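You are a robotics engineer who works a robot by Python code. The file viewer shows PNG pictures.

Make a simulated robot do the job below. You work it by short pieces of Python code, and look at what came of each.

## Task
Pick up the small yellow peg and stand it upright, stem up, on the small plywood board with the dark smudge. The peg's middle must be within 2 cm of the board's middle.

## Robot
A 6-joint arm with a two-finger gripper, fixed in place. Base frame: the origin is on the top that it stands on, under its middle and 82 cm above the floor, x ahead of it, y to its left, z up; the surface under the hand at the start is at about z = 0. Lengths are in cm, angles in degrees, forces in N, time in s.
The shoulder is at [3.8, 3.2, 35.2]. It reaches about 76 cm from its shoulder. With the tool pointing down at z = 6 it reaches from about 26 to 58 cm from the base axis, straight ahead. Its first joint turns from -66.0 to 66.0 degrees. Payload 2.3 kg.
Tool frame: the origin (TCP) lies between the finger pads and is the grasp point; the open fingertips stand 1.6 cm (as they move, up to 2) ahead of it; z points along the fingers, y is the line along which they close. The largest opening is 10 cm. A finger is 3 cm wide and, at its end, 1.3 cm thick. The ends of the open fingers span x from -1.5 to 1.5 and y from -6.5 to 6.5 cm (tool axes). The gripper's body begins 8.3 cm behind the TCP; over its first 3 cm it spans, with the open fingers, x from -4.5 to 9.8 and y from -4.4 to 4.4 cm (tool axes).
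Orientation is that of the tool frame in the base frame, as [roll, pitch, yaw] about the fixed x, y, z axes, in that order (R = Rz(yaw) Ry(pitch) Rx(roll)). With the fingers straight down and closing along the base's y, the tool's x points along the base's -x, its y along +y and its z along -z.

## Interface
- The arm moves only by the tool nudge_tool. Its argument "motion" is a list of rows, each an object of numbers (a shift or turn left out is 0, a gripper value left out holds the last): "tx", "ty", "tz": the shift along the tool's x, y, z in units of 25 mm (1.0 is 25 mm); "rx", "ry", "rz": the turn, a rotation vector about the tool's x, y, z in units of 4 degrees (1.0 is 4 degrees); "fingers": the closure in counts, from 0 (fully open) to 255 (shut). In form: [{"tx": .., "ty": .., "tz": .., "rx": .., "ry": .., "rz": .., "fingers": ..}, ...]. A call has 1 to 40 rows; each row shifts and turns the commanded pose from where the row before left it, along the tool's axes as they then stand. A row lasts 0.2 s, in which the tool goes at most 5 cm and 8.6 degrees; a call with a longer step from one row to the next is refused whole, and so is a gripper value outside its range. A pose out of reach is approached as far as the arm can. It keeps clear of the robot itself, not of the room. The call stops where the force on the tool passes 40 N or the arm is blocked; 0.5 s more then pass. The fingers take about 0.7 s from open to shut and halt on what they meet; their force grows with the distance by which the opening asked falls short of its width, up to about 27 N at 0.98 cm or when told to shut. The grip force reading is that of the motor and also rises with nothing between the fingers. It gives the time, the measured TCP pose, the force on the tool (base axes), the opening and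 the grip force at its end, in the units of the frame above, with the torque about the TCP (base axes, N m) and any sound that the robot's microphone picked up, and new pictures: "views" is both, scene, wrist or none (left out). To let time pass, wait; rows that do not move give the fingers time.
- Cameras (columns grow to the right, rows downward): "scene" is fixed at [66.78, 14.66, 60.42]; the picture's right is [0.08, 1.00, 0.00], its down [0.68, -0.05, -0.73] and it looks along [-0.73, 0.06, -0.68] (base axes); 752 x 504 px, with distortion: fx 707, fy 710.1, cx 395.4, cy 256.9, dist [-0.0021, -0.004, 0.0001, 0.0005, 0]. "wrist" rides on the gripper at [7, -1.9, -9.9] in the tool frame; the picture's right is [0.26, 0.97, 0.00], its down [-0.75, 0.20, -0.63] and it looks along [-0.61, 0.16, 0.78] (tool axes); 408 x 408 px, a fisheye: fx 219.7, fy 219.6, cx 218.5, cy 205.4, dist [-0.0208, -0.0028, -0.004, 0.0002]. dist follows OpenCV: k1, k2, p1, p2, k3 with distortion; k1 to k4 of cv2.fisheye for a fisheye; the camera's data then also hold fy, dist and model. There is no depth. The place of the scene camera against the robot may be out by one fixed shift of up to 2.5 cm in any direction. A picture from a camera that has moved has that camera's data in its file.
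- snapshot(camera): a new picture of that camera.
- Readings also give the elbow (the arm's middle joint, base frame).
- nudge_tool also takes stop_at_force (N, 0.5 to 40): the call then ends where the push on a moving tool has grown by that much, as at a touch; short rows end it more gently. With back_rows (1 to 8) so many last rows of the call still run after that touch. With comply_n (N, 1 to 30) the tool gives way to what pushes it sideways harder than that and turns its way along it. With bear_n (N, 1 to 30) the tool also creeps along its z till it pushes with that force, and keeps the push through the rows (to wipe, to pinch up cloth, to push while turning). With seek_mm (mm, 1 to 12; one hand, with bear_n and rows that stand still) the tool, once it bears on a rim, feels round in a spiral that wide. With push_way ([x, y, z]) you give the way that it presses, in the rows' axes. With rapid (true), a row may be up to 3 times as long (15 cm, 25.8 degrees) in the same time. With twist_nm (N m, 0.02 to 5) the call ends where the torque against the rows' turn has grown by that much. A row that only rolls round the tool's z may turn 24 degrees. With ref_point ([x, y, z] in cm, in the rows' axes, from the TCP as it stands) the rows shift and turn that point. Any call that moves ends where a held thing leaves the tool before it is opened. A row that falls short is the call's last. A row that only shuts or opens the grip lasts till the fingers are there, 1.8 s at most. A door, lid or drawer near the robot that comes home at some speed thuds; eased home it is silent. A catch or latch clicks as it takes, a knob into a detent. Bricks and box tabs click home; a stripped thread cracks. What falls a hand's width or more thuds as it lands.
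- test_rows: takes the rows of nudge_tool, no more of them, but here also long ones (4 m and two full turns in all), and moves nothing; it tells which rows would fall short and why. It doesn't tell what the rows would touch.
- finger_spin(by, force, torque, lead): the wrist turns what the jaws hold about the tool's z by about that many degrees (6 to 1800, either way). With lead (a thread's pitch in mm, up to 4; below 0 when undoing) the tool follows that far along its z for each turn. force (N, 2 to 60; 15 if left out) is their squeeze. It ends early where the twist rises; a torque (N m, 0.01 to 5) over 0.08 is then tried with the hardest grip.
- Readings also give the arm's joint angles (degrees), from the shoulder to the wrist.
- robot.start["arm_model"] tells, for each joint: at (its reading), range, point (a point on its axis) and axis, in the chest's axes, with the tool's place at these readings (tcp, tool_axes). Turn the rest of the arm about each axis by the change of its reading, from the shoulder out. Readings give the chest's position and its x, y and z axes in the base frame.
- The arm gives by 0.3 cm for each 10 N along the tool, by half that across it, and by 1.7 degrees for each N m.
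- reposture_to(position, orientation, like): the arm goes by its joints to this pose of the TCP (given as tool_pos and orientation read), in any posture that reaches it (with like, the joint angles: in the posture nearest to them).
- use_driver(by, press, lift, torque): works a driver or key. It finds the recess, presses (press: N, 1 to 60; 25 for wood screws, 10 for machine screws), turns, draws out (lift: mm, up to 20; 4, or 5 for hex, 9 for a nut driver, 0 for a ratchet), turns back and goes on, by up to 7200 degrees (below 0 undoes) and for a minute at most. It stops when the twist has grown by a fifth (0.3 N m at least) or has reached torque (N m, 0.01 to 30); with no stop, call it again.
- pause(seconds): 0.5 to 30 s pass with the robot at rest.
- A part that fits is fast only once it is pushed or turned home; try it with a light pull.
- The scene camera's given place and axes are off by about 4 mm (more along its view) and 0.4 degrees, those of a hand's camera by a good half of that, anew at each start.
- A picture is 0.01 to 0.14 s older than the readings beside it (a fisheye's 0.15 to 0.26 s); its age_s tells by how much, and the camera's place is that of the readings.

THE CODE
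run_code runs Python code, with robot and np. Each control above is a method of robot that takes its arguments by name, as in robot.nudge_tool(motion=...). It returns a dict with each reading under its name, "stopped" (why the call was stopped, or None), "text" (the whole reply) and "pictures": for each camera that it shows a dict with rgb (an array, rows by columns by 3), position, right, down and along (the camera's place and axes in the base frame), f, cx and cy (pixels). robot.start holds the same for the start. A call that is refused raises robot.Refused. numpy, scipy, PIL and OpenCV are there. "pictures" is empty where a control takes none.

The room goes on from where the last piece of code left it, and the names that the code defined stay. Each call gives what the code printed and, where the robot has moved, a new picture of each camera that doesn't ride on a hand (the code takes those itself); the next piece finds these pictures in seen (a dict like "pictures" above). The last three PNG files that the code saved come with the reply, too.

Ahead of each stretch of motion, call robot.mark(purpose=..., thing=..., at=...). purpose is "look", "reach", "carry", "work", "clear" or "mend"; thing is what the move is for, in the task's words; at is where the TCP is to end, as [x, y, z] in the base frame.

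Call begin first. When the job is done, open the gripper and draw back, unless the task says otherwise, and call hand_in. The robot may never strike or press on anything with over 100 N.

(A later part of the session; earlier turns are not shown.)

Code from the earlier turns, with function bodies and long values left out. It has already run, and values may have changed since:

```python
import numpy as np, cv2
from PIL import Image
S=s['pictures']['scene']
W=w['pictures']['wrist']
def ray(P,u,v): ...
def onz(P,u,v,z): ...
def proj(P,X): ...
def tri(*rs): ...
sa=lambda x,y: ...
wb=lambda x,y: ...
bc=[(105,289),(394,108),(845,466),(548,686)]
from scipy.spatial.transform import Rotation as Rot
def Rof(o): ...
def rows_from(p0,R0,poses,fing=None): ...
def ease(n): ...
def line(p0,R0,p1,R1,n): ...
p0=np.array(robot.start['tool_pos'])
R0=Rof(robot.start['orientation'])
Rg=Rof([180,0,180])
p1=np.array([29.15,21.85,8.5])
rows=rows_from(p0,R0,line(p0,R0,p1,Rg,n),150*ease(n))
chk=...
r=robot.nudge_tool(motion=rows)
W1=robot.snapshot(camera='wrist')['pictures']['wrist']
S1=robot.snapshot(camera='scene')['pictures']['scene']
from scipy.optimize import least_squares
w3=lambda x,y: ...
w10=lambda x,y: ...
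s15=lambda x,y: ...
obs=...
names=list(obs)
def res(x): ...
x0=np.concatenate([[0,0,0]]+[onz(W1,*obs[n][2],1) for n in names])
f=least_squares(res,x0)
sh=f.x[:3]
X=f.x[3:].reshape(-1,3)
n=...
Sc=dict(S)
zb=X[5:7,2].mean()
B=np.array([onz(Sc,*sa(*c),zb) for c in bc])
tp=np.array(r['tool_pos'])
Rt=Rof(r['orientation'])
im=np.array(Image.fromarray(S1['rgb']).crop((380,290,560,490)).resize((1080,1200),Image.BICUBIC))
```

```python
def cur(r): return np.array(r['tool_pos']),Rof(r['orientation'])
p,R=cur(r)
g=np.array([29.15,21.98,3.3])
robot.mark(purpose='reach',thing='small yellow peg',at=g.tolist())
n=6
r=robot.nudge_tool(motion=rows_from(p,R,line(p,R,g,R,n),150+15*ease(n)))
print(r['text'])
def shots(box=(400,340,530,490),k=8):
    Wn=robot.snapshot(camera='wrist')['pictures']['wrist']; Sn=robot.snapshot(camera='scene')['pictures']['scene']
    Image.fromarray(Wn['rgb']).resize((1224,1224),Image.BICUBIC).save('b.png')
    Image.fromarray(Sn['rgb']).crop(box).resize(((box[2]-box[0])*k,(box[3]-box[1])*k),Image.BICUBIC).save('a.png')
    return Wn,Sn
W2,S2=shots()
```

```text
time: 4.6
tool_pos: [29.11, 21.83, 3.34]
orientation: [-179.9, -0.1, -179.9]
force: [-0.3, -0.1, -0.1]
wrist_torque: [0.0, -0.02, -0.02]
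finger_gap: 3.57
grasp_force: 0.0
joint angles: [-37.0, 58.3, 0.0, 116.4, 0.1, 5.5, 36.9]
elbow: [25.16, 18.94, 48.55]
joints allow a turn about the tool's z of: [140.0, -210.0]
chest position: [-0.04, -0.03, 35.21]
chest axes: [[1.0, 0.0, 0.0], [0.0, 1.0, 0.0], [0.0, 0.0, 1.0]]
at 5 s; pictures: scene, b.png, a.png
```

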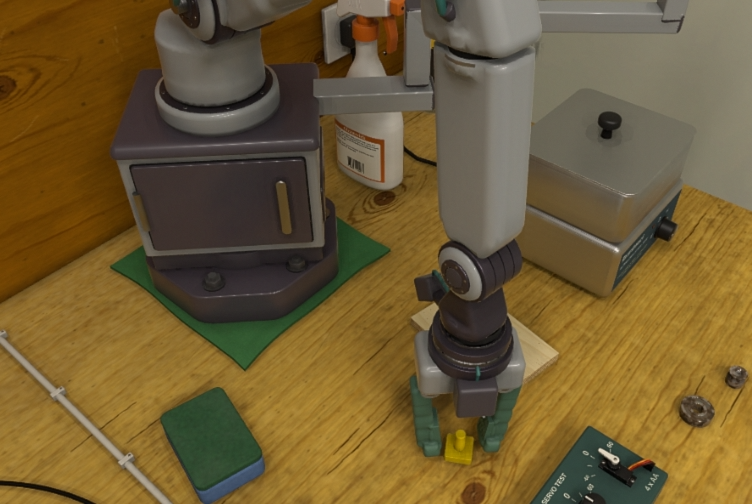

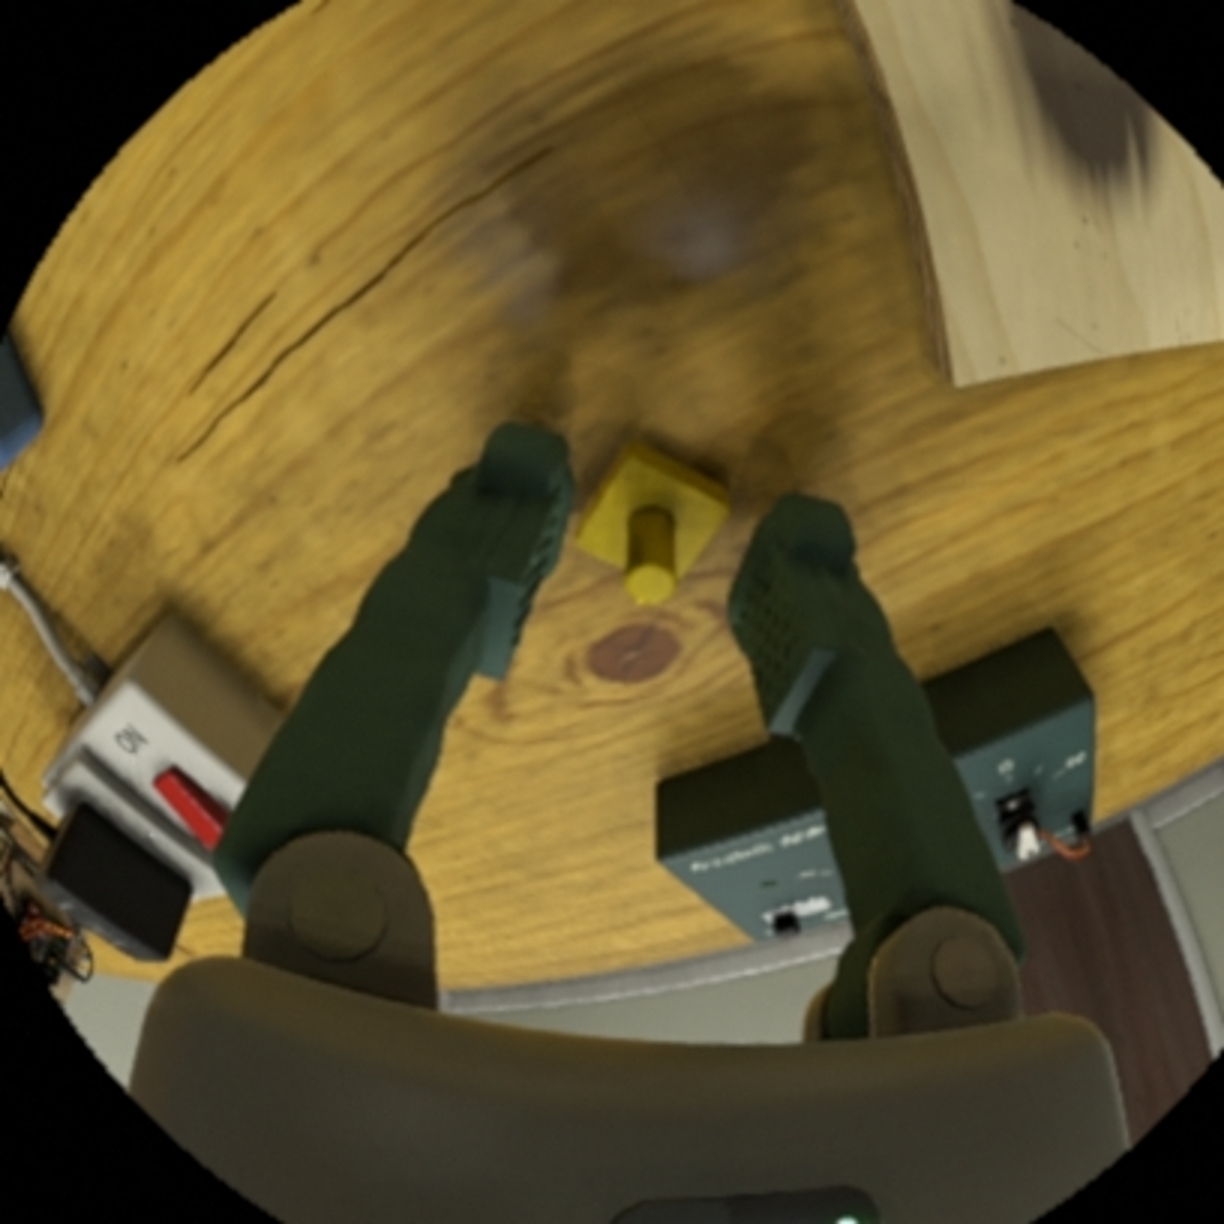

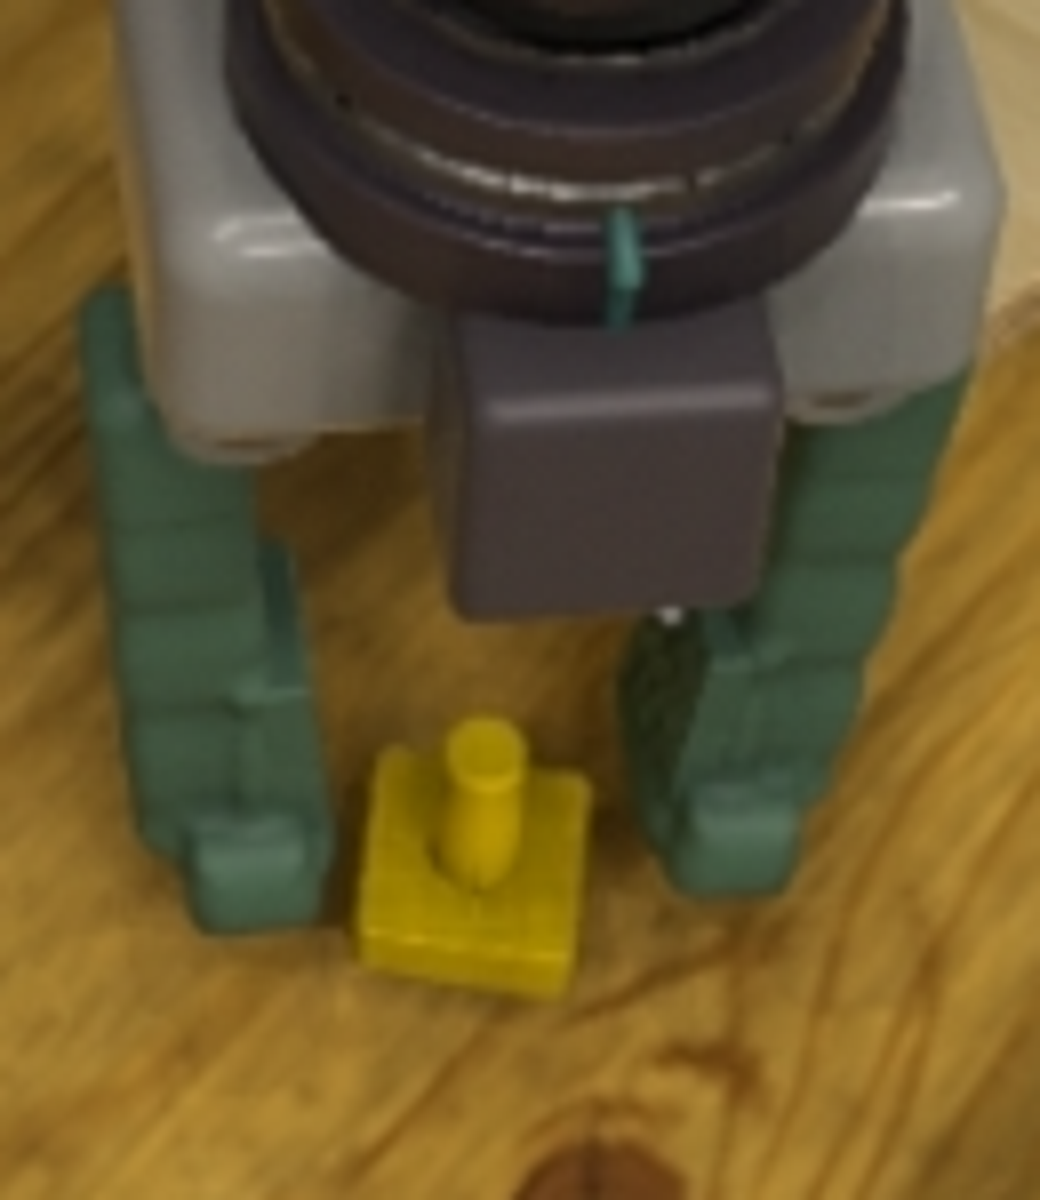

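```python
obs2={'c1':w3(635,446),'c2':w3(730,503),'c4':w3(575,541),'top':w3(651,582),'b1':w3(956,386),'knot':w3(634,652)}
views=[(S,0),(W,1),(W1,2),(W2,3)]
def pert(P,dp,dr,local):
    Q=dict(P);A=np.stack([P['right'],P['down'],P['along']],1)
    Q['position']=P['position']+(A@dp if local else dp)
    A=A@Rot.from_rotvec(np.radians(dr)).as_matrix()
    Q['right'],Q['down'],Q['along']=A.T;return Q
def res2(x):
    X=x[12:].reshape(-1,3);out=[]
    for P,k in views:
        Q=pert(P,x[:3],x[3:6],False) if k==0 else pert(P,x[6:9],x[9:12],True)
        for n,Xi in zip(names,X):
            o=obs[n][k] if k<3 else obs2.get(n)
            if o is not None: out.append((proj(Q,Xi)[0]-o)/0.5)
    out+= [x[:3]/1.5,x[3:6]/0.3,x[6:9]/0.15,x[9:12]/0.2]
    zb=X[:4,2].mean()
    out+= [(X[:4,2]-zb)/0.03,[(X[5,2]-X[6,2])/0.03,(zb-0.8-X[7,2])/0.08,(X[5,2]-0.95-X[7,2])/0.1]]
    return np.concatenate(out)
f=least_squares(res2,np.concatenate([sh,np.zeros(9),X.ravel()]))
x=f.x;X2=x[12:].reshape(-1,3);print(x[:12],np.sqrt(np.mean(f.fun**2)))
for n,v in zip(names,X2):print(n,v)
Sc=pert(S,x[:3],x[3:6],False)
B=np.array([onz(Sc,*sa(*c),X2[5,2]) for c in bc]);print(B,B.mean(0))
s8=lambda x,y:(400+(x+.5)/8-.5,340+(y+.5)/8-.5)
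for c in ((260,935),(730,897)):
    o,d=ray(Sc,*s8(*c)); print('tip',o+d*(29.11+1.45-o[0])/d[0])
for c in ((538,428),(815,497)):
    o,d=ray(pert(W2,x[6:9],x[9:12],True),*w3(*c)); print('tip w',o+d*(29.11-1.45-o[0])/d[0])
```

```text
[-0.26 -2.16  0.6   0.1   0.35  0.44  0.02  0.01 -0.01 -0.1   0.17  0.06] 1.298511391653568
c1 [27.52 21.13  0.88]
c2 [28.22 23.53  0.89]
c3 [30.76 22.96  0.91]
c4 [30.04 20.42  0.89]
top [29.17 21.99  3.08]
b1 [23.98 27.01  1.25]
b2 [18.9  34.57  1.27]
knot [33.68 22.68  0.09]
[[12.26 19.07  1.25]
 [ 7.08 26.61  1.25]
 [18.88 34.54  1.25]
 [23.99 26.97  1.25]] [15.55 26.8   1.25]
tip [30.56 19.16  1.83]
tip [30.56 24.79  1.83]
tip w [27.66 19.05  0.51]
tip w [27.66 25.31  0.57]
at 5 s; pictures: none, as the robot has not moved
```

```python
robot.mark(purpose='reach',thing='small yellow peg',at=[29.11,21.85,3.3])
r=robot.nudge_tool(motion=[dict(fingers=200),dict(fingers=228),dict(fingers=248)])
print(r['text'])
W3,S3=shots()
```

```text
time: 6.0
tool_pos: [29.12, 21.84, 3.34]
orientation: [-179.9, 0.0, -179.9]
force: [0.0, 0.9, 0.0]
mean force: [-0.19, 0.12, -0.1]
wrist_torque: [0.02, 0.01, -0.01]
finger_gap: 0.98
grasp_force: 15.6
joint angles: [-37.0, 58.3, 0.0, 116.4, 0.1, 5.5, 36.9]
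elbow: [25.16, 18.94, 48.55]
joints allow a turn about the tool's z of: [140.0, -210.0]
chest position: [-0.04, -0.03, 35.21]
chest axes: [[1.0, 0.0, 0.0], [0.0, 1.0, 0.0], [0.0, 0.0, 1.0]]
at 6 s; pictures: scene, b.png, a.png
```

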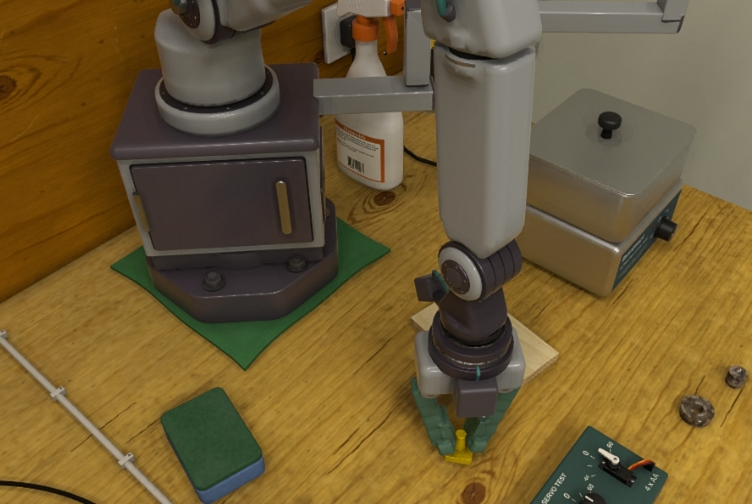

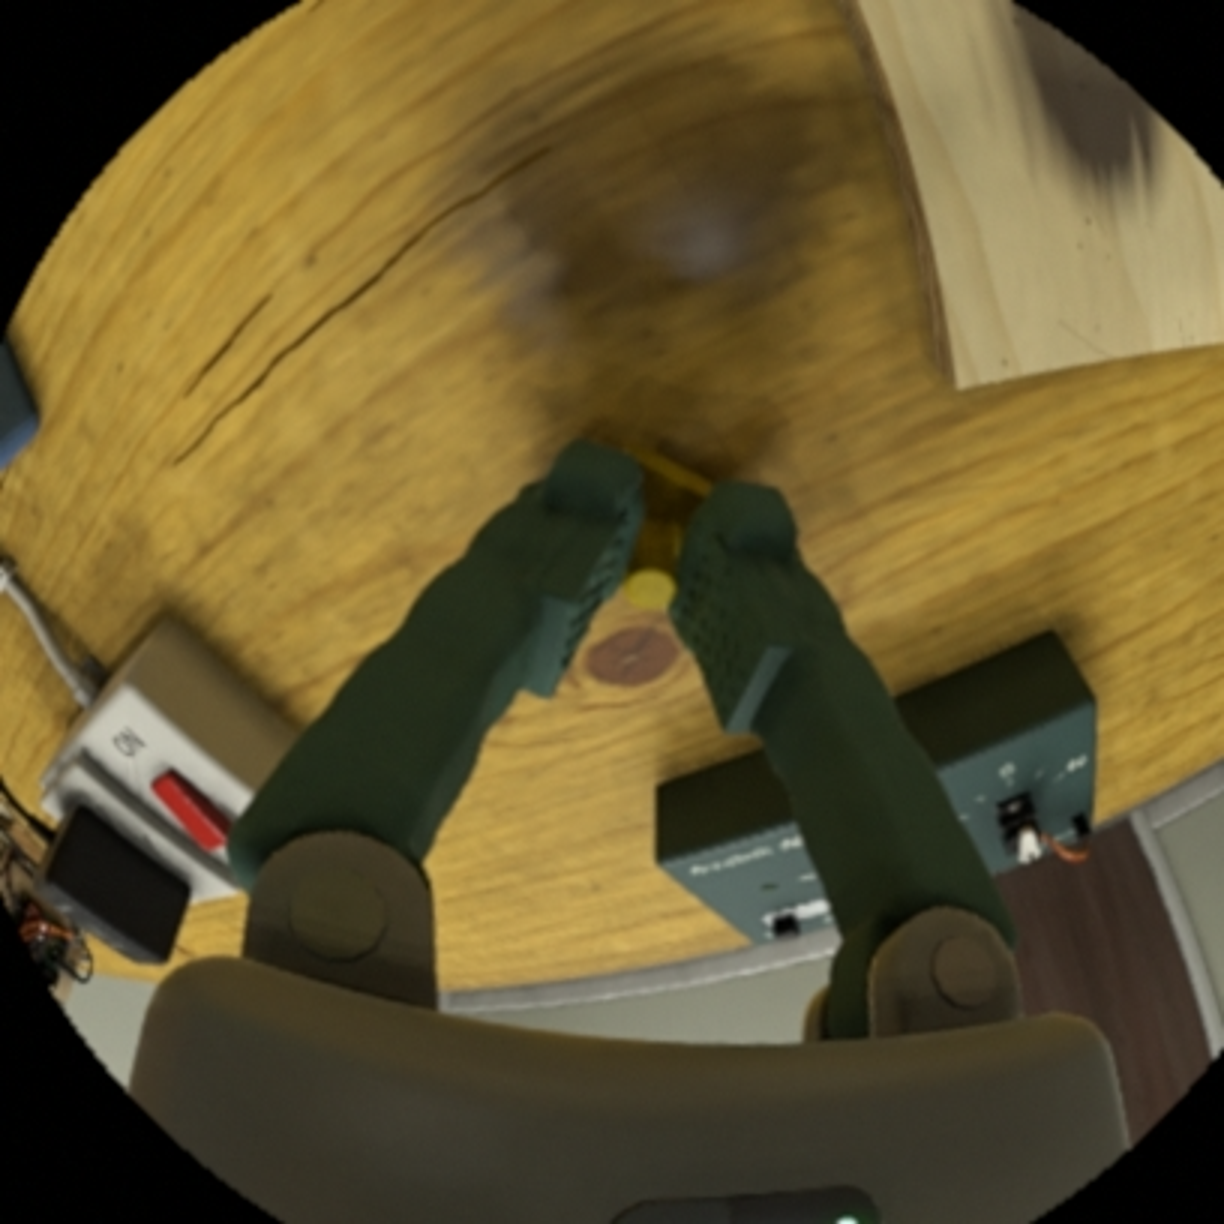

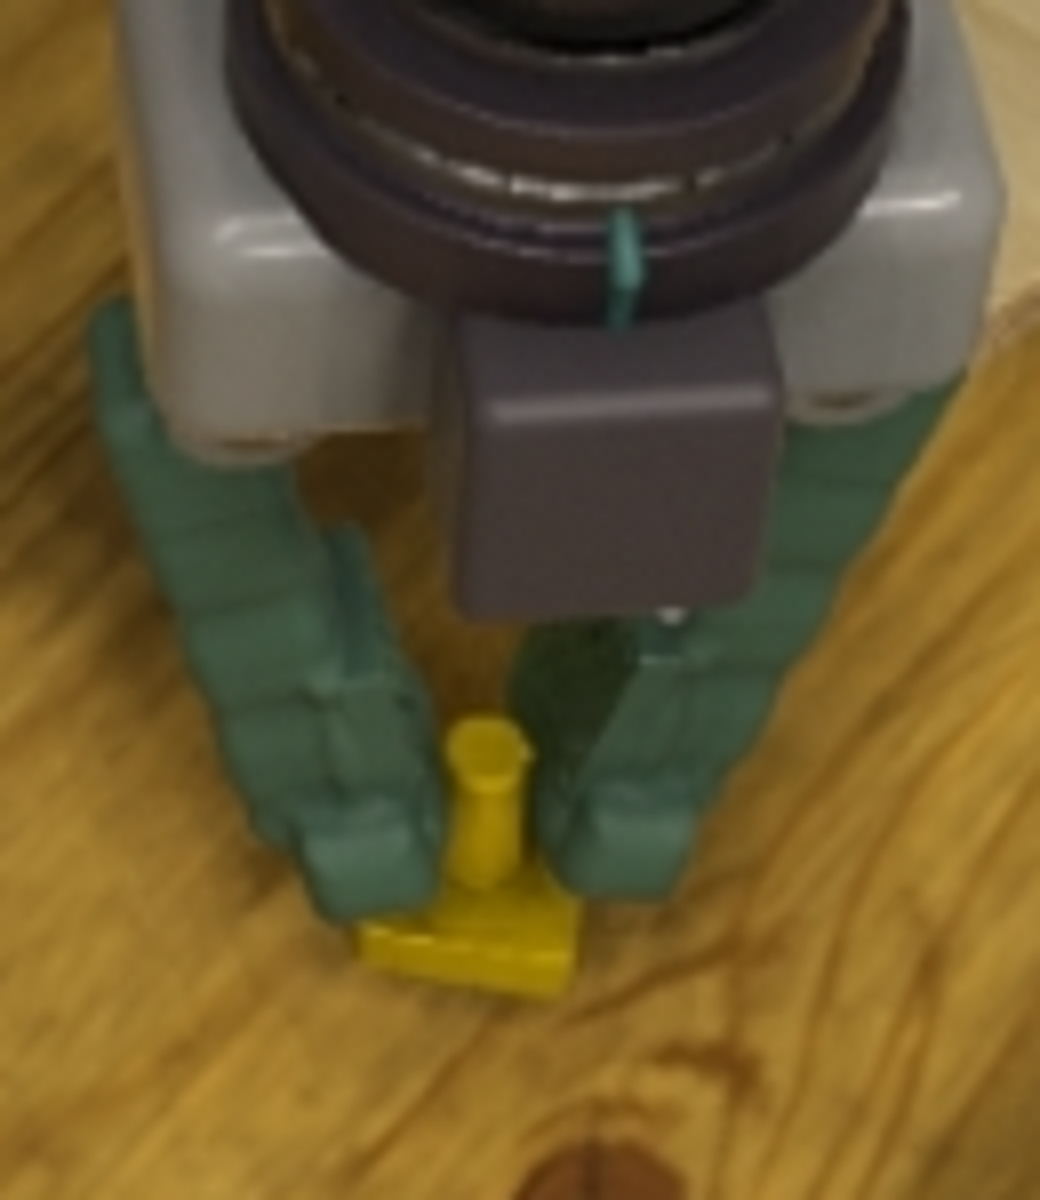

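```python
p,R=cur(r)
e=np.array([15.58,26.6,5.7])
C=[p,p+[0,0,7.0],e+[0,0,5.0],e]
n=13
bez=lambda s:(1-s)**3*C[0]+3*(1-s)**2*s*C[1]+3*(1-s)*s*s*C[2]+s**3*C[3]
poses=[(bez(s),R) for s in ease(n)]
print(np.array([q for q,_ in poses]))
rows=rows_from(p,R,poses)
t=robot.test_rows(motion=rows)['text'];print(t)
if 'every row' in t:
    robot.mark(purpose='carry',thing='small yellow peg',at=[15.58,26.6,4.4])
    r=robot.nudge_tool(motion=rows);print(r['text'])
    W4,S4=shots((400,240,570,410),7)
```

```text
[[29.11 21.84  3.69]
 [28.96 21.9   4.6 ]
 [28.44 22.08  5.82]
 [27.36 22.46  7.08]
 [25.67 23.05  8.15]
 [23.51 23.81  8.84]
 [21.19 24.63  9.08]
 [19.03 25.39  8.85]
 [17.34 25.98  8.25]
 [16.26 26.36  7.43]
 [15.74 26.54  6.59]
 [15.59 26.6   5.95]
 [15.58 26.6   5.7 ]]
every row is in reach
time: 8.9
tool_pos: [15.64, 26.8, 5.75]
orientation: [-179.9, 0.0, -180.0]
force: [0.6, -0.5, 0.6]
wrist_torque: [0.01, -0.01, -0.02]
finger_gap: 0.98
grasp_force: 15.0
joint angles: [-59.8, 52.0, 0.0, 131.7, -0.9, -3.5, 60.7]
elbow: [15.22, 25.95, 51.39]
joints allow a turn about the tool's z of: [120.0, -240.0]
chest position: [-0.04, -0.03, 35.21]
chest axes: [[1.0, 0.0, 0.0], [0.0, 1.0, 0.0], [0.0, 0.0, 1.0]]
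at 9 s; pictures: scene, b.png, a.png
```

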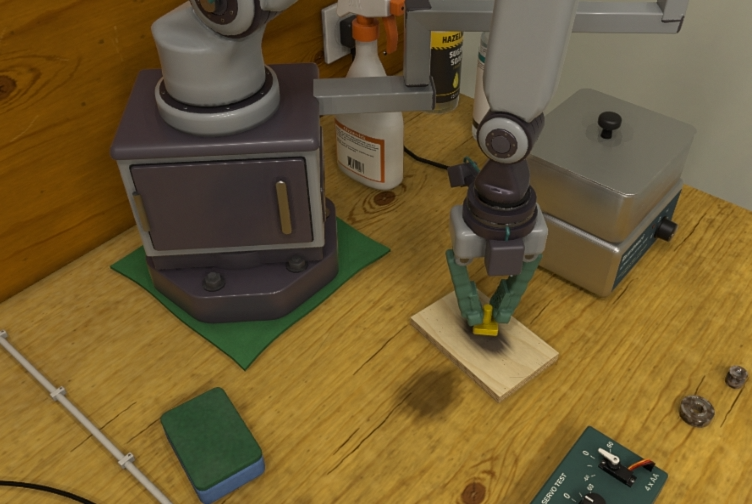

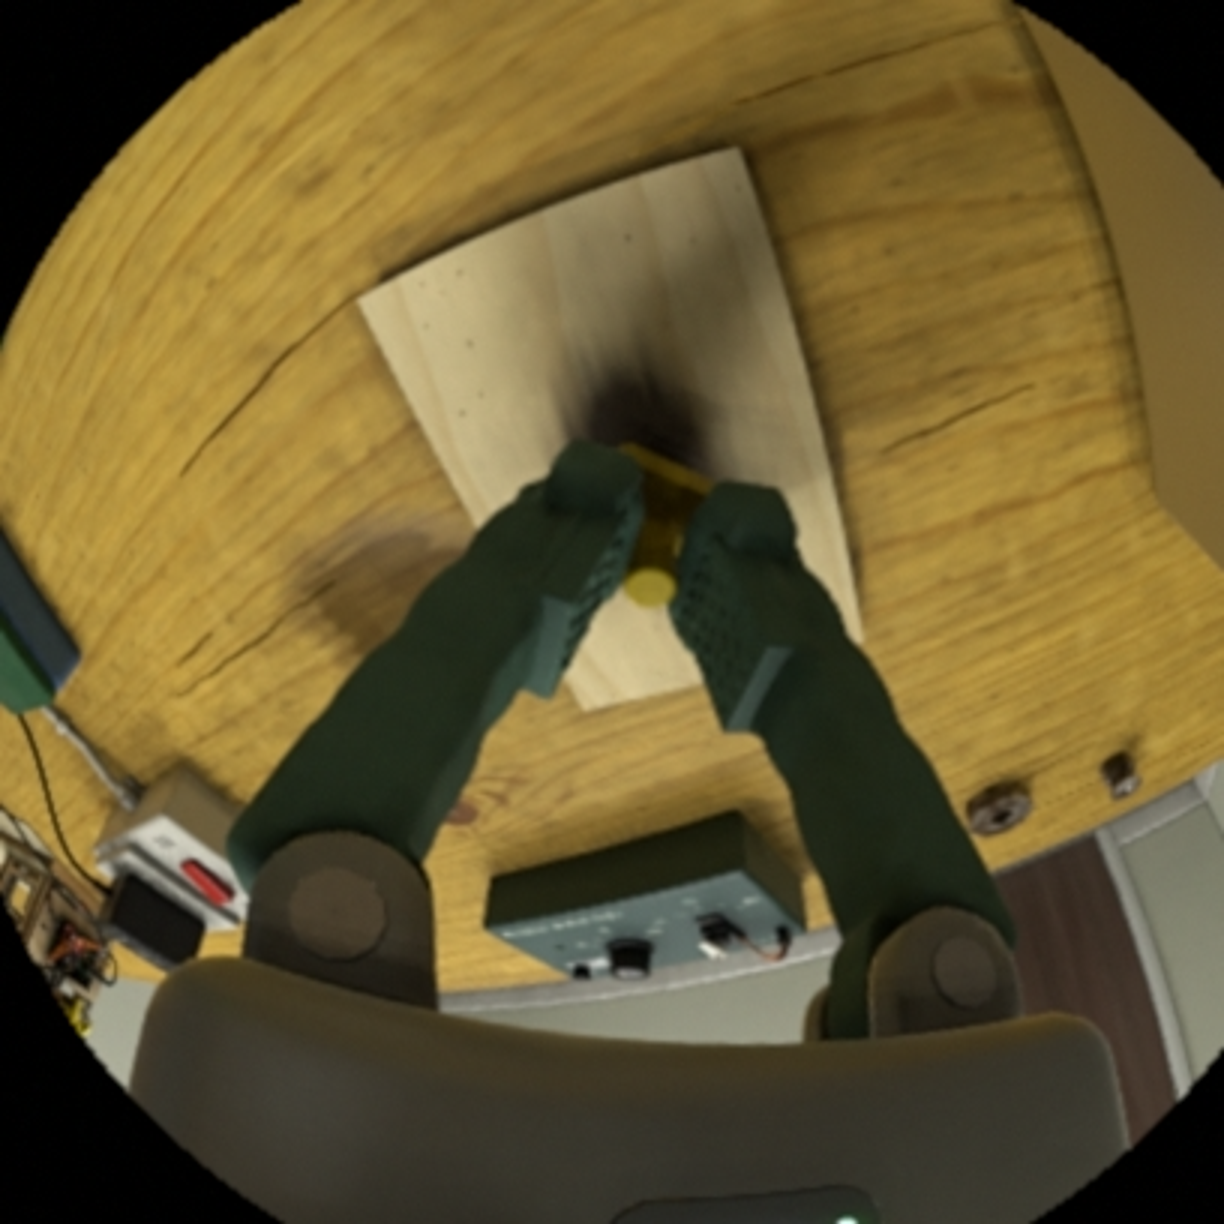

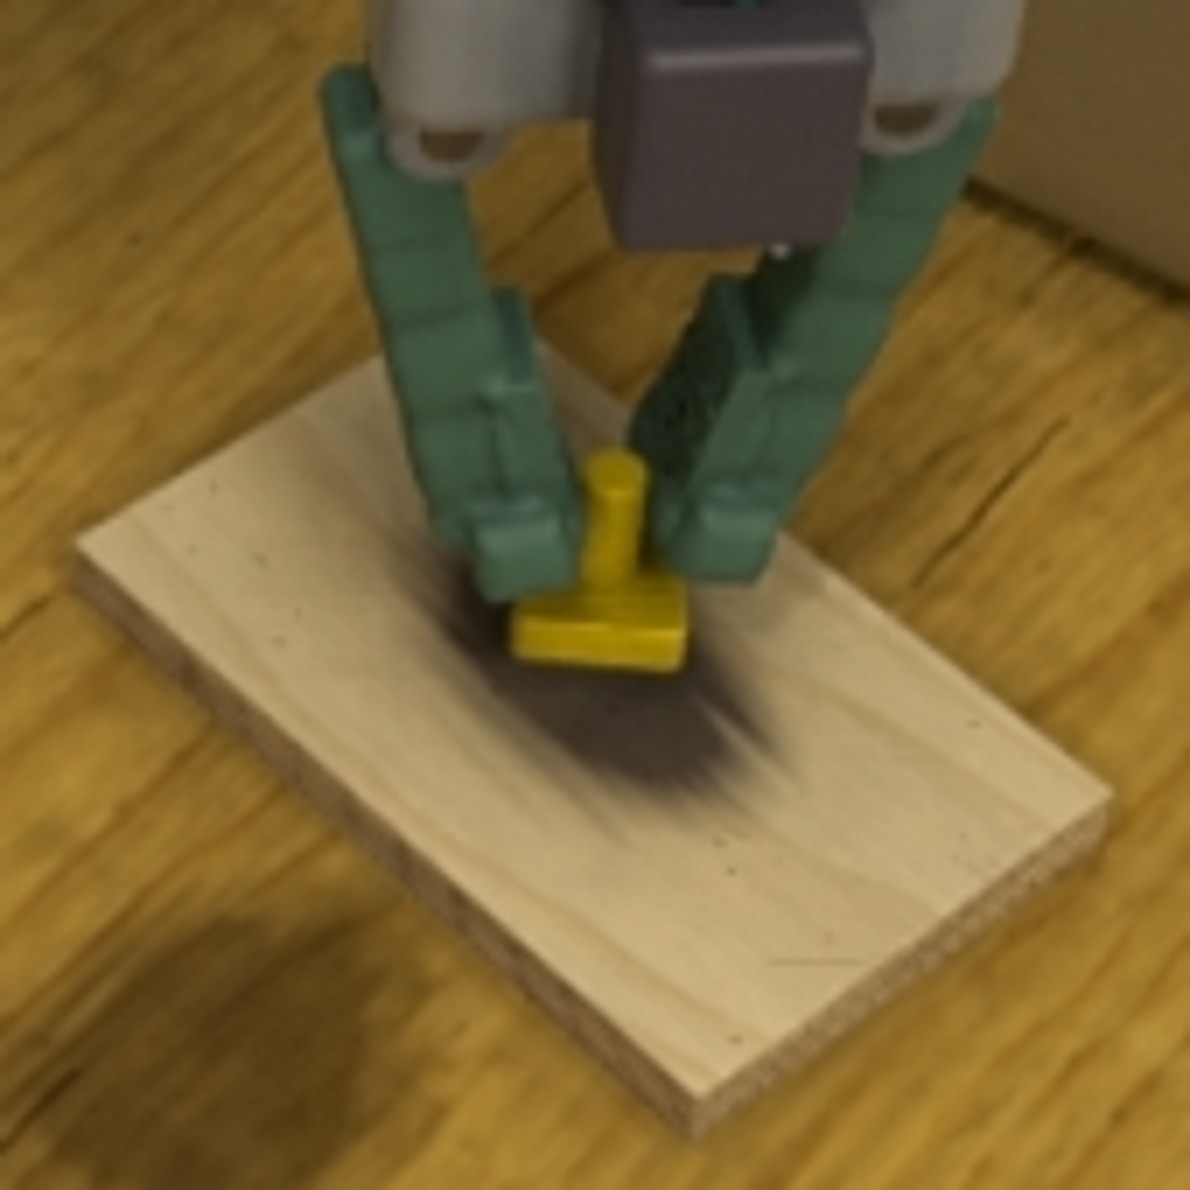

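```python
Wc=pert(W4,x[6:9],x[9:12],True)
for z in (1.0,1.25):
    c=[onz(Wc,*w3(*q),z) for q in ((356,298),(739,147),(586,711))]
    print(z,c,(c[1]+c[2])/2,np.linalg.norm(c[0]-c[1]),np.linalg.norm(c[0]-c[2]))
for q,k in (((356,298),0),((739,147),1),((586,711),3)): print(tri(ray(Wc,*w3(*q)),ray(Sc,*sa(*bc[k]))))
print(tri(ray(Wc,*w3(586,711)),ray(pert(W2,x[6:9],x[9:12],True),*obs2['b1'])))
s7=lambda x,y:(400+(x+.5)/7-.5,240+(y+.5)/7-.5)
print('stem top',tri(ray(Wc,*w3(650,587)),ray(Sc,*s7(615,473))))
```

```text
1.0 [array([12.62, 18.82,  1.  ]), array([ 7.49, 26.46,  1.  ]), array([24.47, 26.87,  1.  ])] [15.98 26.67  1.  ] 9.207154924408455 14.331386666894048
1.25 [array([12.55, 18.92,  1.25]), array([ 7.51, 26.44,  1.25]), array([24.2 , 26.84,  1.25])] [15.86 26.64  1.25] 9.050377303963211 14.087354637699033
(array([12.48, 19.04,  1.5 ]), [0.01, 0.01])
(array([ 7.55, 26.44,  1.72]), [0.05, 0.05])
(array([24.09, 26.88,  1.38]), [0.06, 0.06])
(array([23.93, 26.81,  1.51]), [0.0, 0.0])
stem top (array([15.67, 26.83,  5.78]), [0.08, 0.08])
at 9 s; pictures: none, as the robot has not moved
```

```python
p,R=cur(r)
zs=[5.35,5.0,4.75,4.6,4.47,4.35,4.24,4.14,4.05]
fr=[.4,.8,1,1,1,1,1,1,1]
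poses=[(np.array([p[0]+0.1*a,p[1]-0.15*a,z]),R) for z,a in zip(zs,fr)]
robot.mark(purpose='carry',thing='small yellow peg',at=[15.74,26.65,4.35])
r=robot.nudge_tool(motion=rows_from(p,R,poses),stop_at_force=2.5);print(r['text'])
W5,S5=shots((400,240,570,410),7)
```

```text
time: 10.6
tool_pos: [15.53, 26.64, 4.49]
orientation: [-179.9, 0.0, -179.9]
force: [-0.2, -0.4, -0.2]
wrist_torque: [0.01, 0.01, -0.01]
finger_gap: 0.98
grasp_force: 16.0
joint angles: [-59.5, 54.6, 0.0, 131.1, -0.8, -5.6, 60.2]
elbow: [15.53, 26.6, 50.22]
joints allow a turn about the tool's z of: [110.0, -230.0]
chest position: [-0.04, -0.03, 35.21]
chest axes: [[1.0, 0.0, 0.0], [0.0, 1.0, 0.0], [0.0, 0.0, 1.0]]
stopped in row 6: the force on the tool changed by as much as was asked; the commanded pose now lies on the row's line, as far along as the tool got
at 11 s; pictures: scene, b.png, a.png
```

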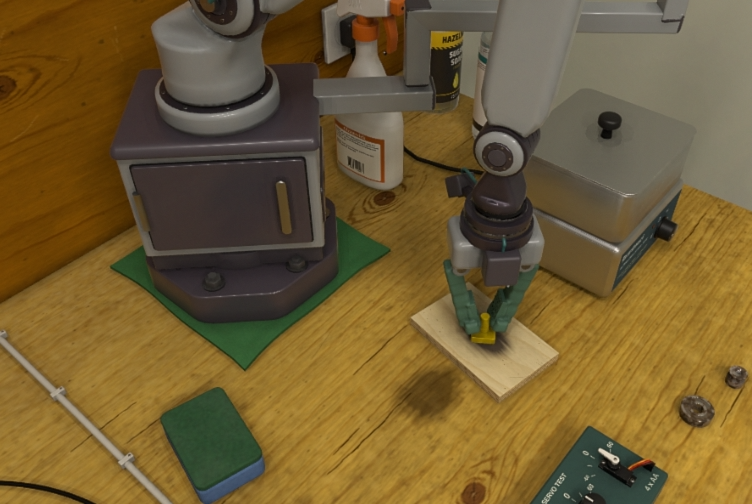

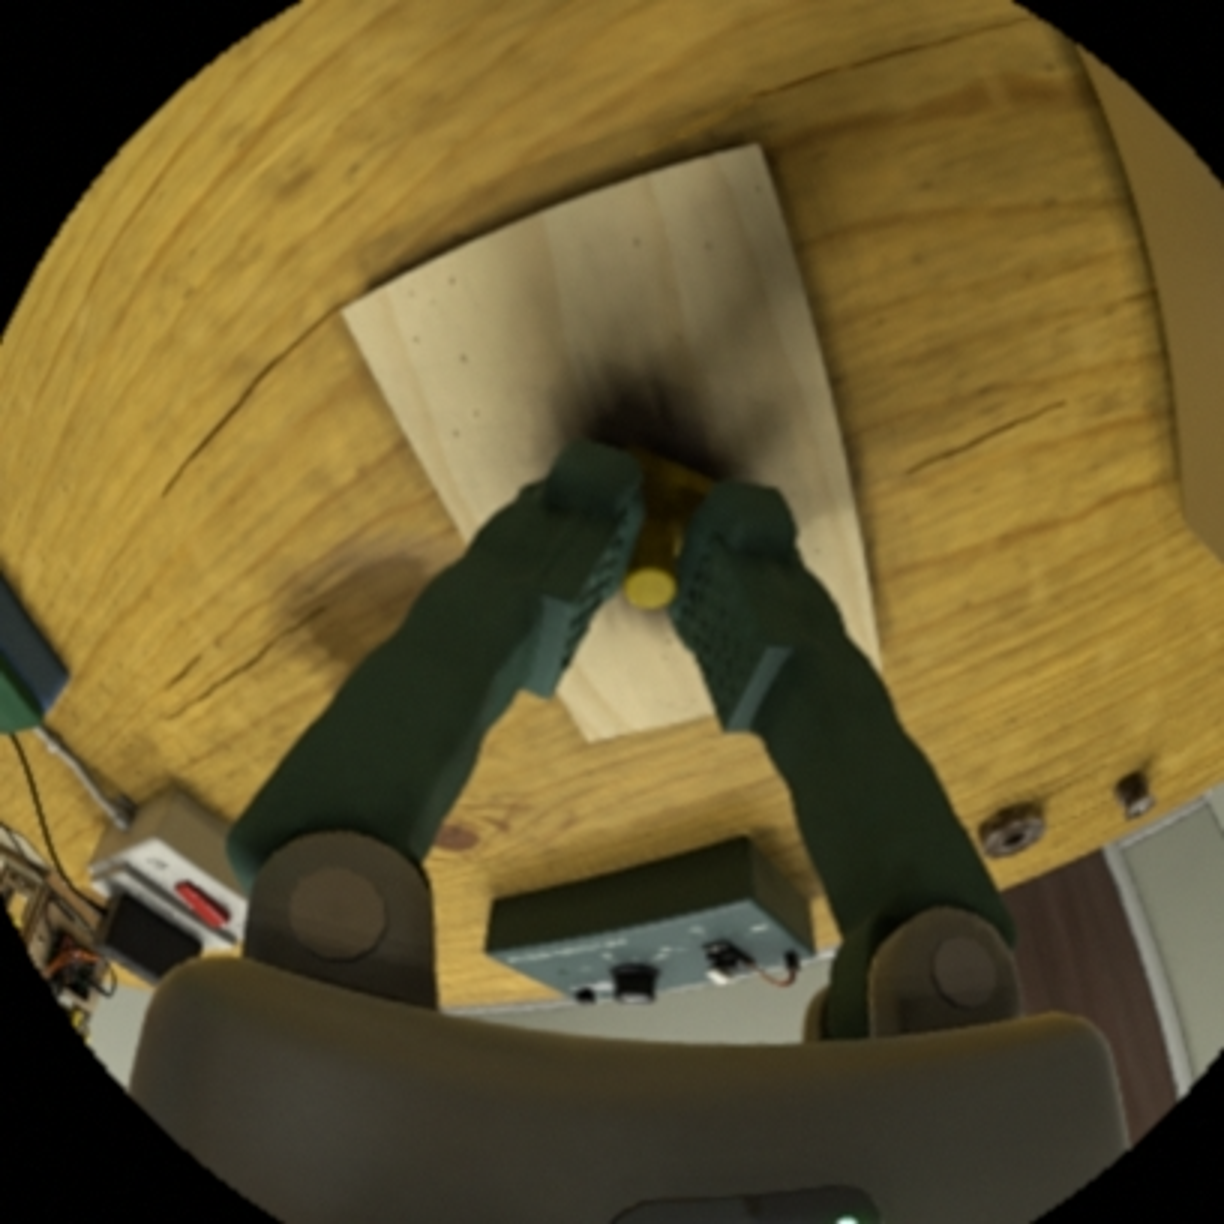

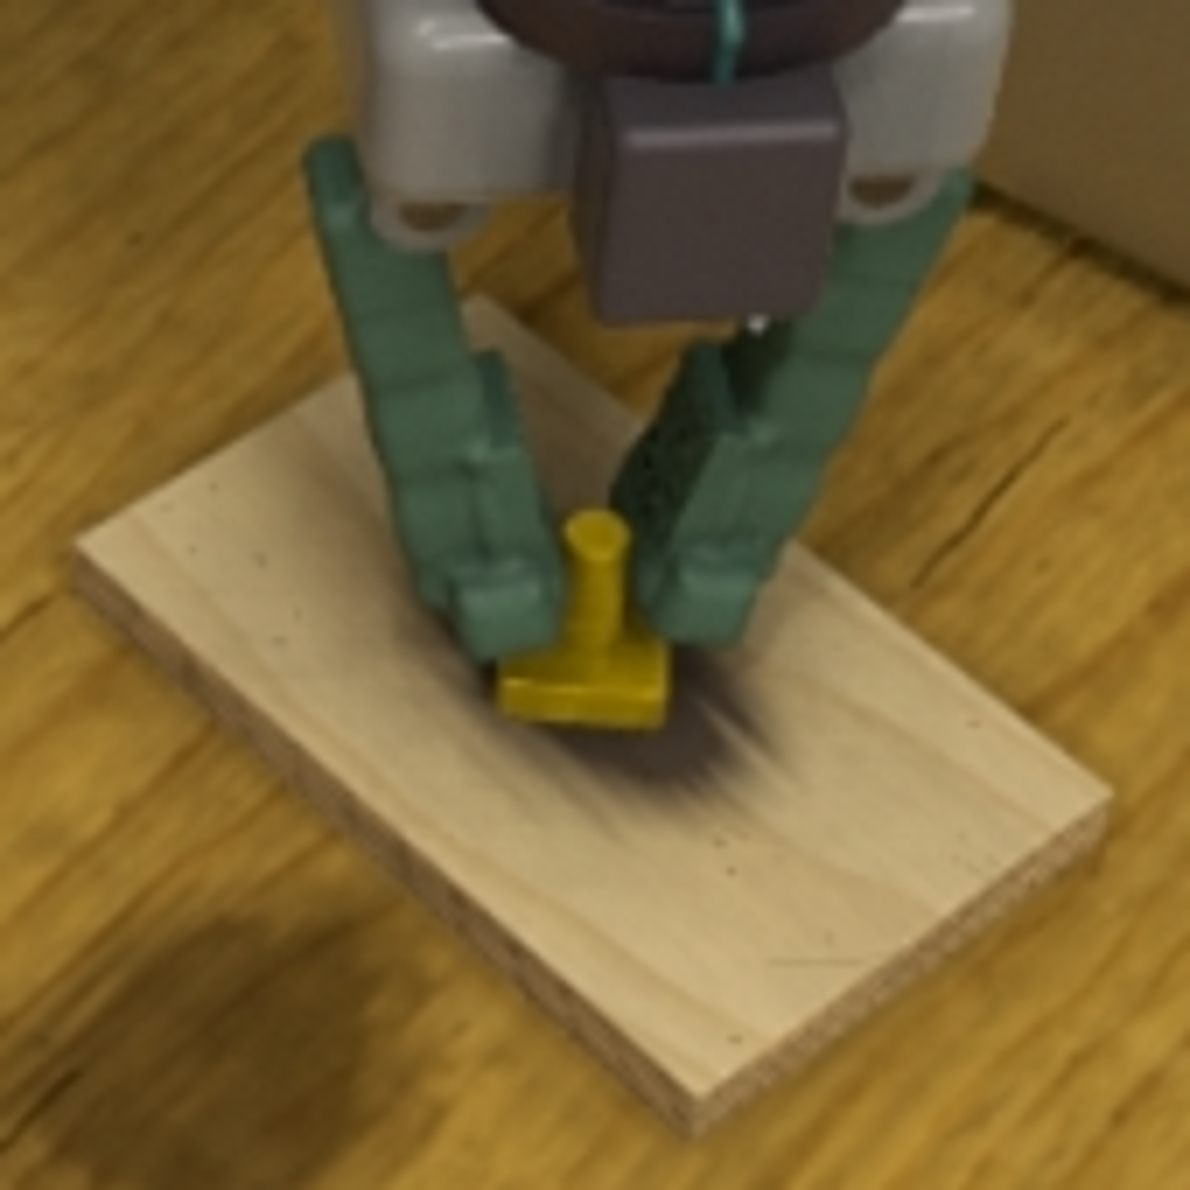

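```python
p,R=cur(r)
e=np.array([17.5,26.6,17.0])
C=[p,p+[0,0,6.0],e+[-1,0,-3.0],e]
n=8
poses=[(p,R)]*3+[(bez(s),R) for s in ease(n)]
fing=[222,195,160]+list(160*(1-ease(n)))
rows=rows_from(p,R,poses,fing)
t=robot.test_rows(motion=rows)['text'];print(t)
if 'every row' in t:
    robot.mark(purpose='clear',thing='small yellow peg',at=e.tolist())
    r=robot.nudge_tool(motion=rows);print(r['text'])
    W6,S6=shots((400,240,570,410),7)
```

```text
every row is in reach
time: 13.6
tool_pos: [17.74, 26.52, 17.23]
orientation: [179.9, 0.1, -179.9]
force: [-0.6, -0.6, 0.3]
wrist_torque: [0.02, -0.01, 0.0]
finger_gap: 10.0
grasp_force: 0.1
joint angles: [-56.3, 27.5, 0.0, 132.7, 0.4, 19.6, 55.9]
elbow: [11.59, 17.56, 60.38]
joints allow a turn about the tool's z of: [110.0, -230.0]
chest position: [-0.04, -0.03, 35.21]
chest axes: [[1.0, 0.0, 0.0], [0.0, 1.0, 0.0], [0.0, 0.0, 1.0]]
at 14 s; pictures: scene, b.png, a.png
```

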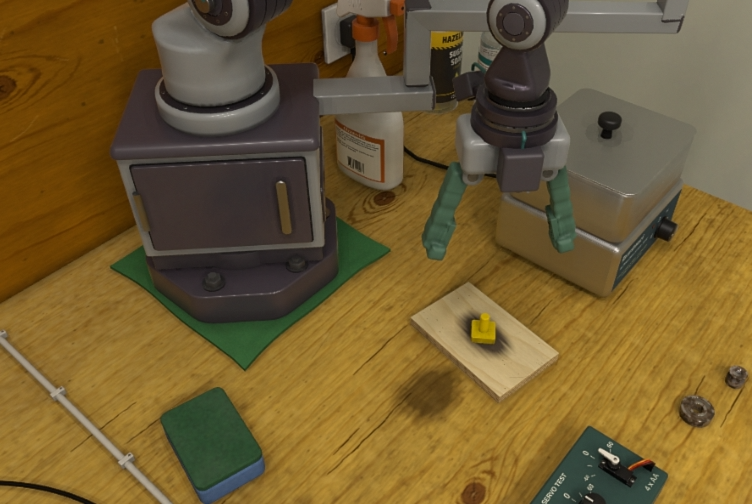

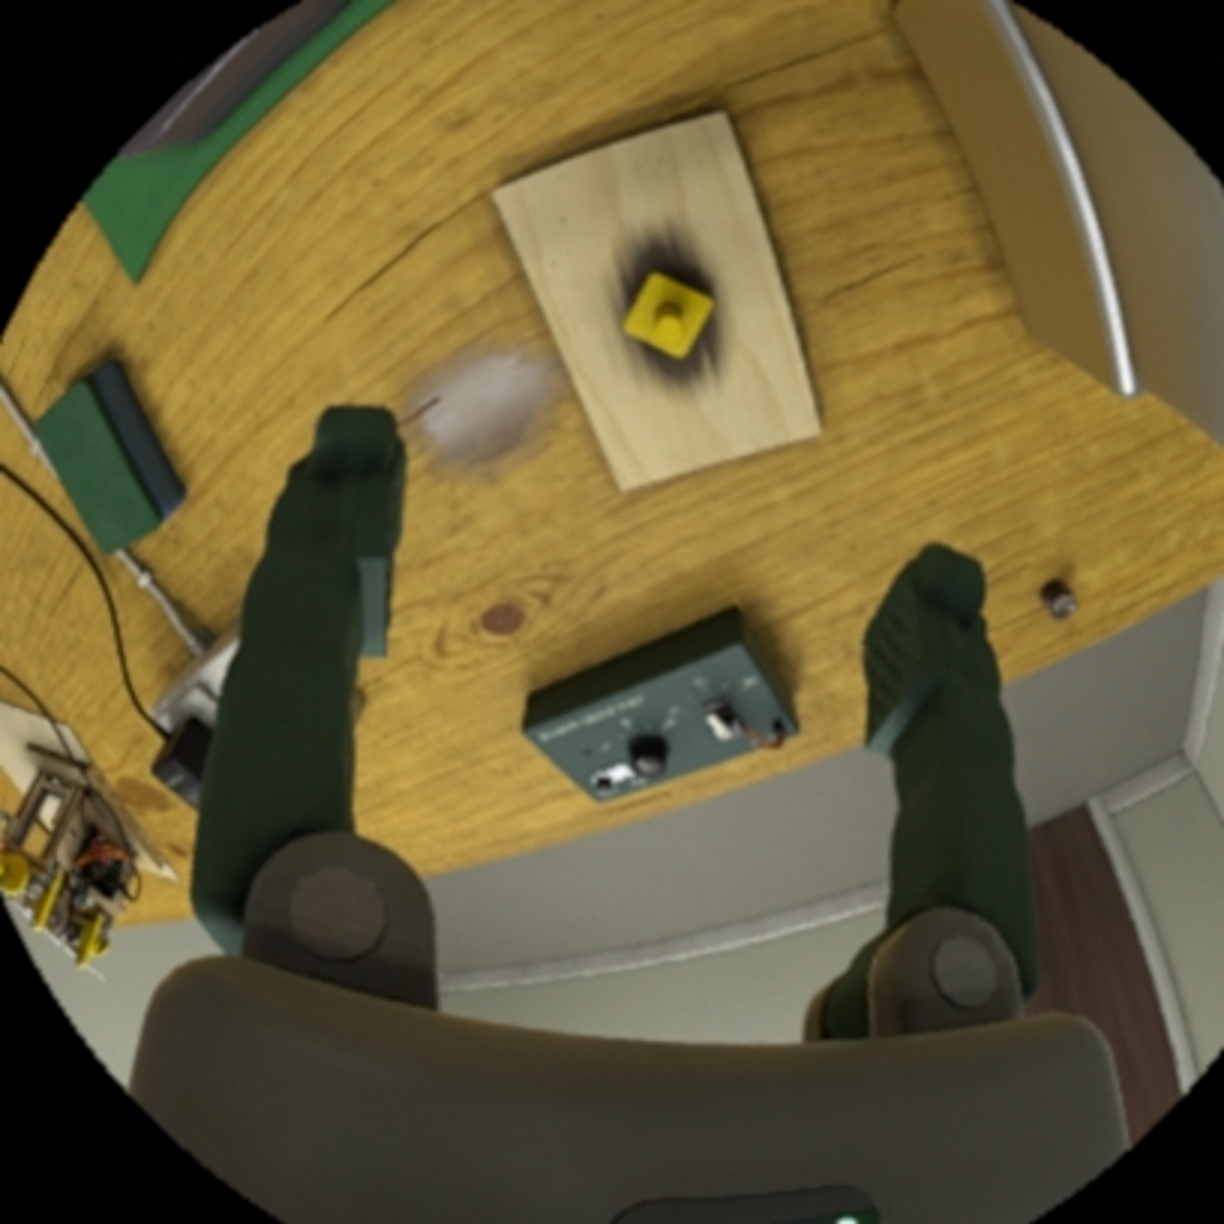

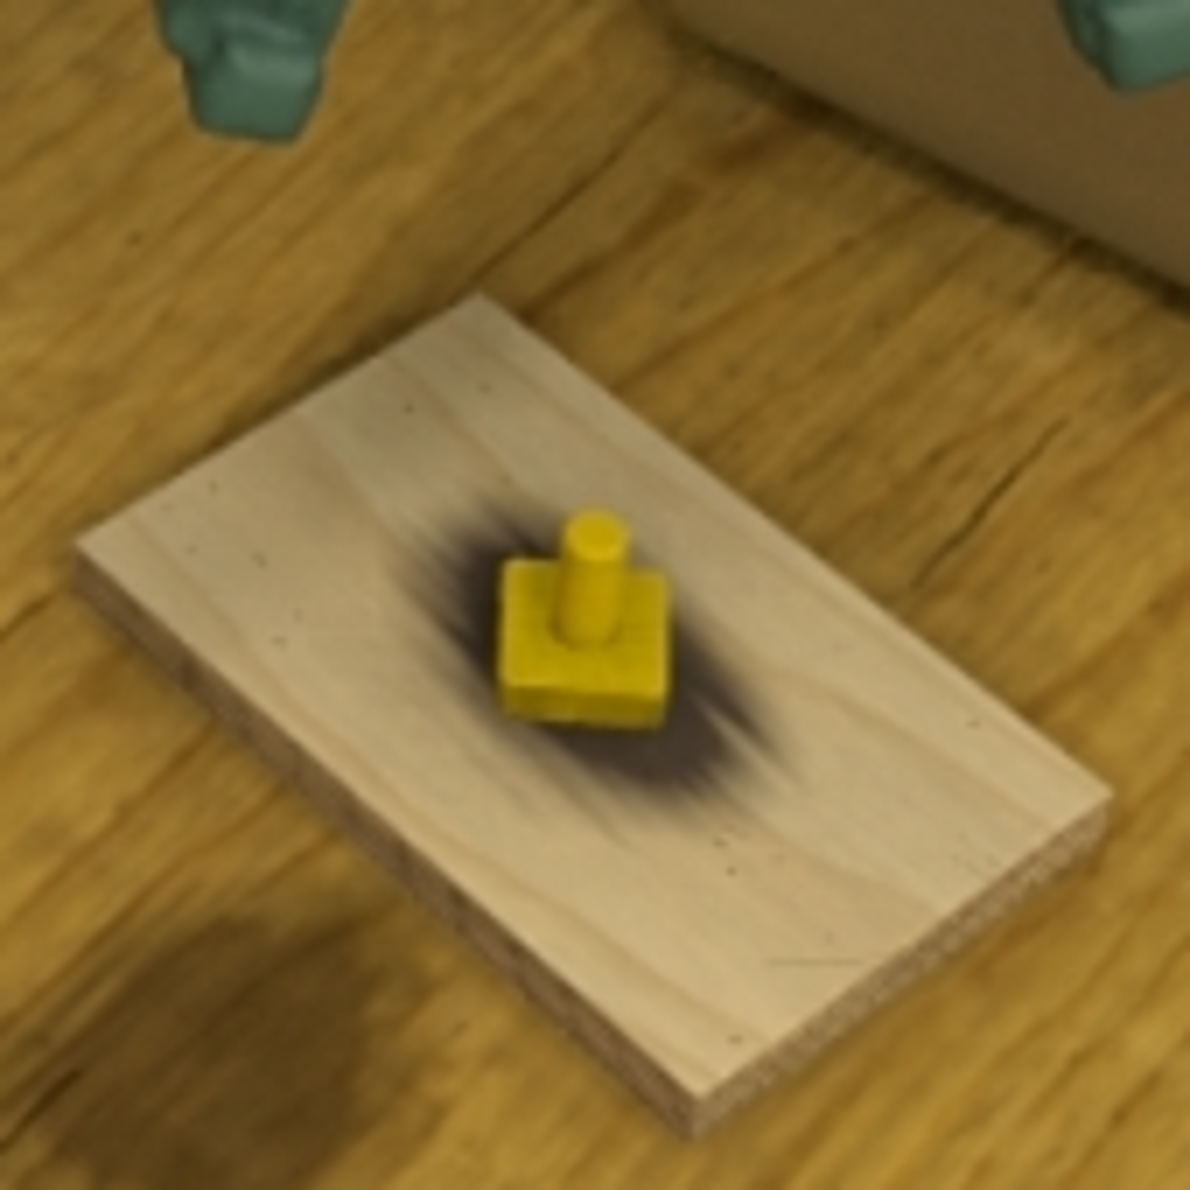

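```python
Wc=pert(W6,x[6:9],x[9:12],True)
bm=np.mean([onz(Wc,*w3(*q),1.3) for q in ((493,192),(724,111),(820,432),(622,490))],0)
pm=np.mean([onz(Wc,*w3(*q),2.1) for q in ((654,271),(714,299),(683,360),(623,330))],0)
print('wrist',bm,pm,np.linalg.norm((bm-pm)[:2]))
bm=np.mean([onz(Sc,*s7(*q),1.3) for q in ((76,543),(480,290),(1113,793),(697,1097))],0)
pm=np.mean([onz(Sc,*s7(*q),2.1) for q in ((507,560),(670,572),(667,692),(499,679))],0)
print('scene',bm,pm,np.linalg.norm((bm-pm)[:2]))
```

```text
wrist [15.82 26.76  1.3 ] [15.86 26.76  2.1 ] 0.04553843053871907
scene [15.56 26.78  1.3 ] [15.46 26.8   2.1 ] 0.10181959517003947
at 14 s; pictures: none, as the robot has not moved
```

Request:
hand_in()

```text
Handed in.
```

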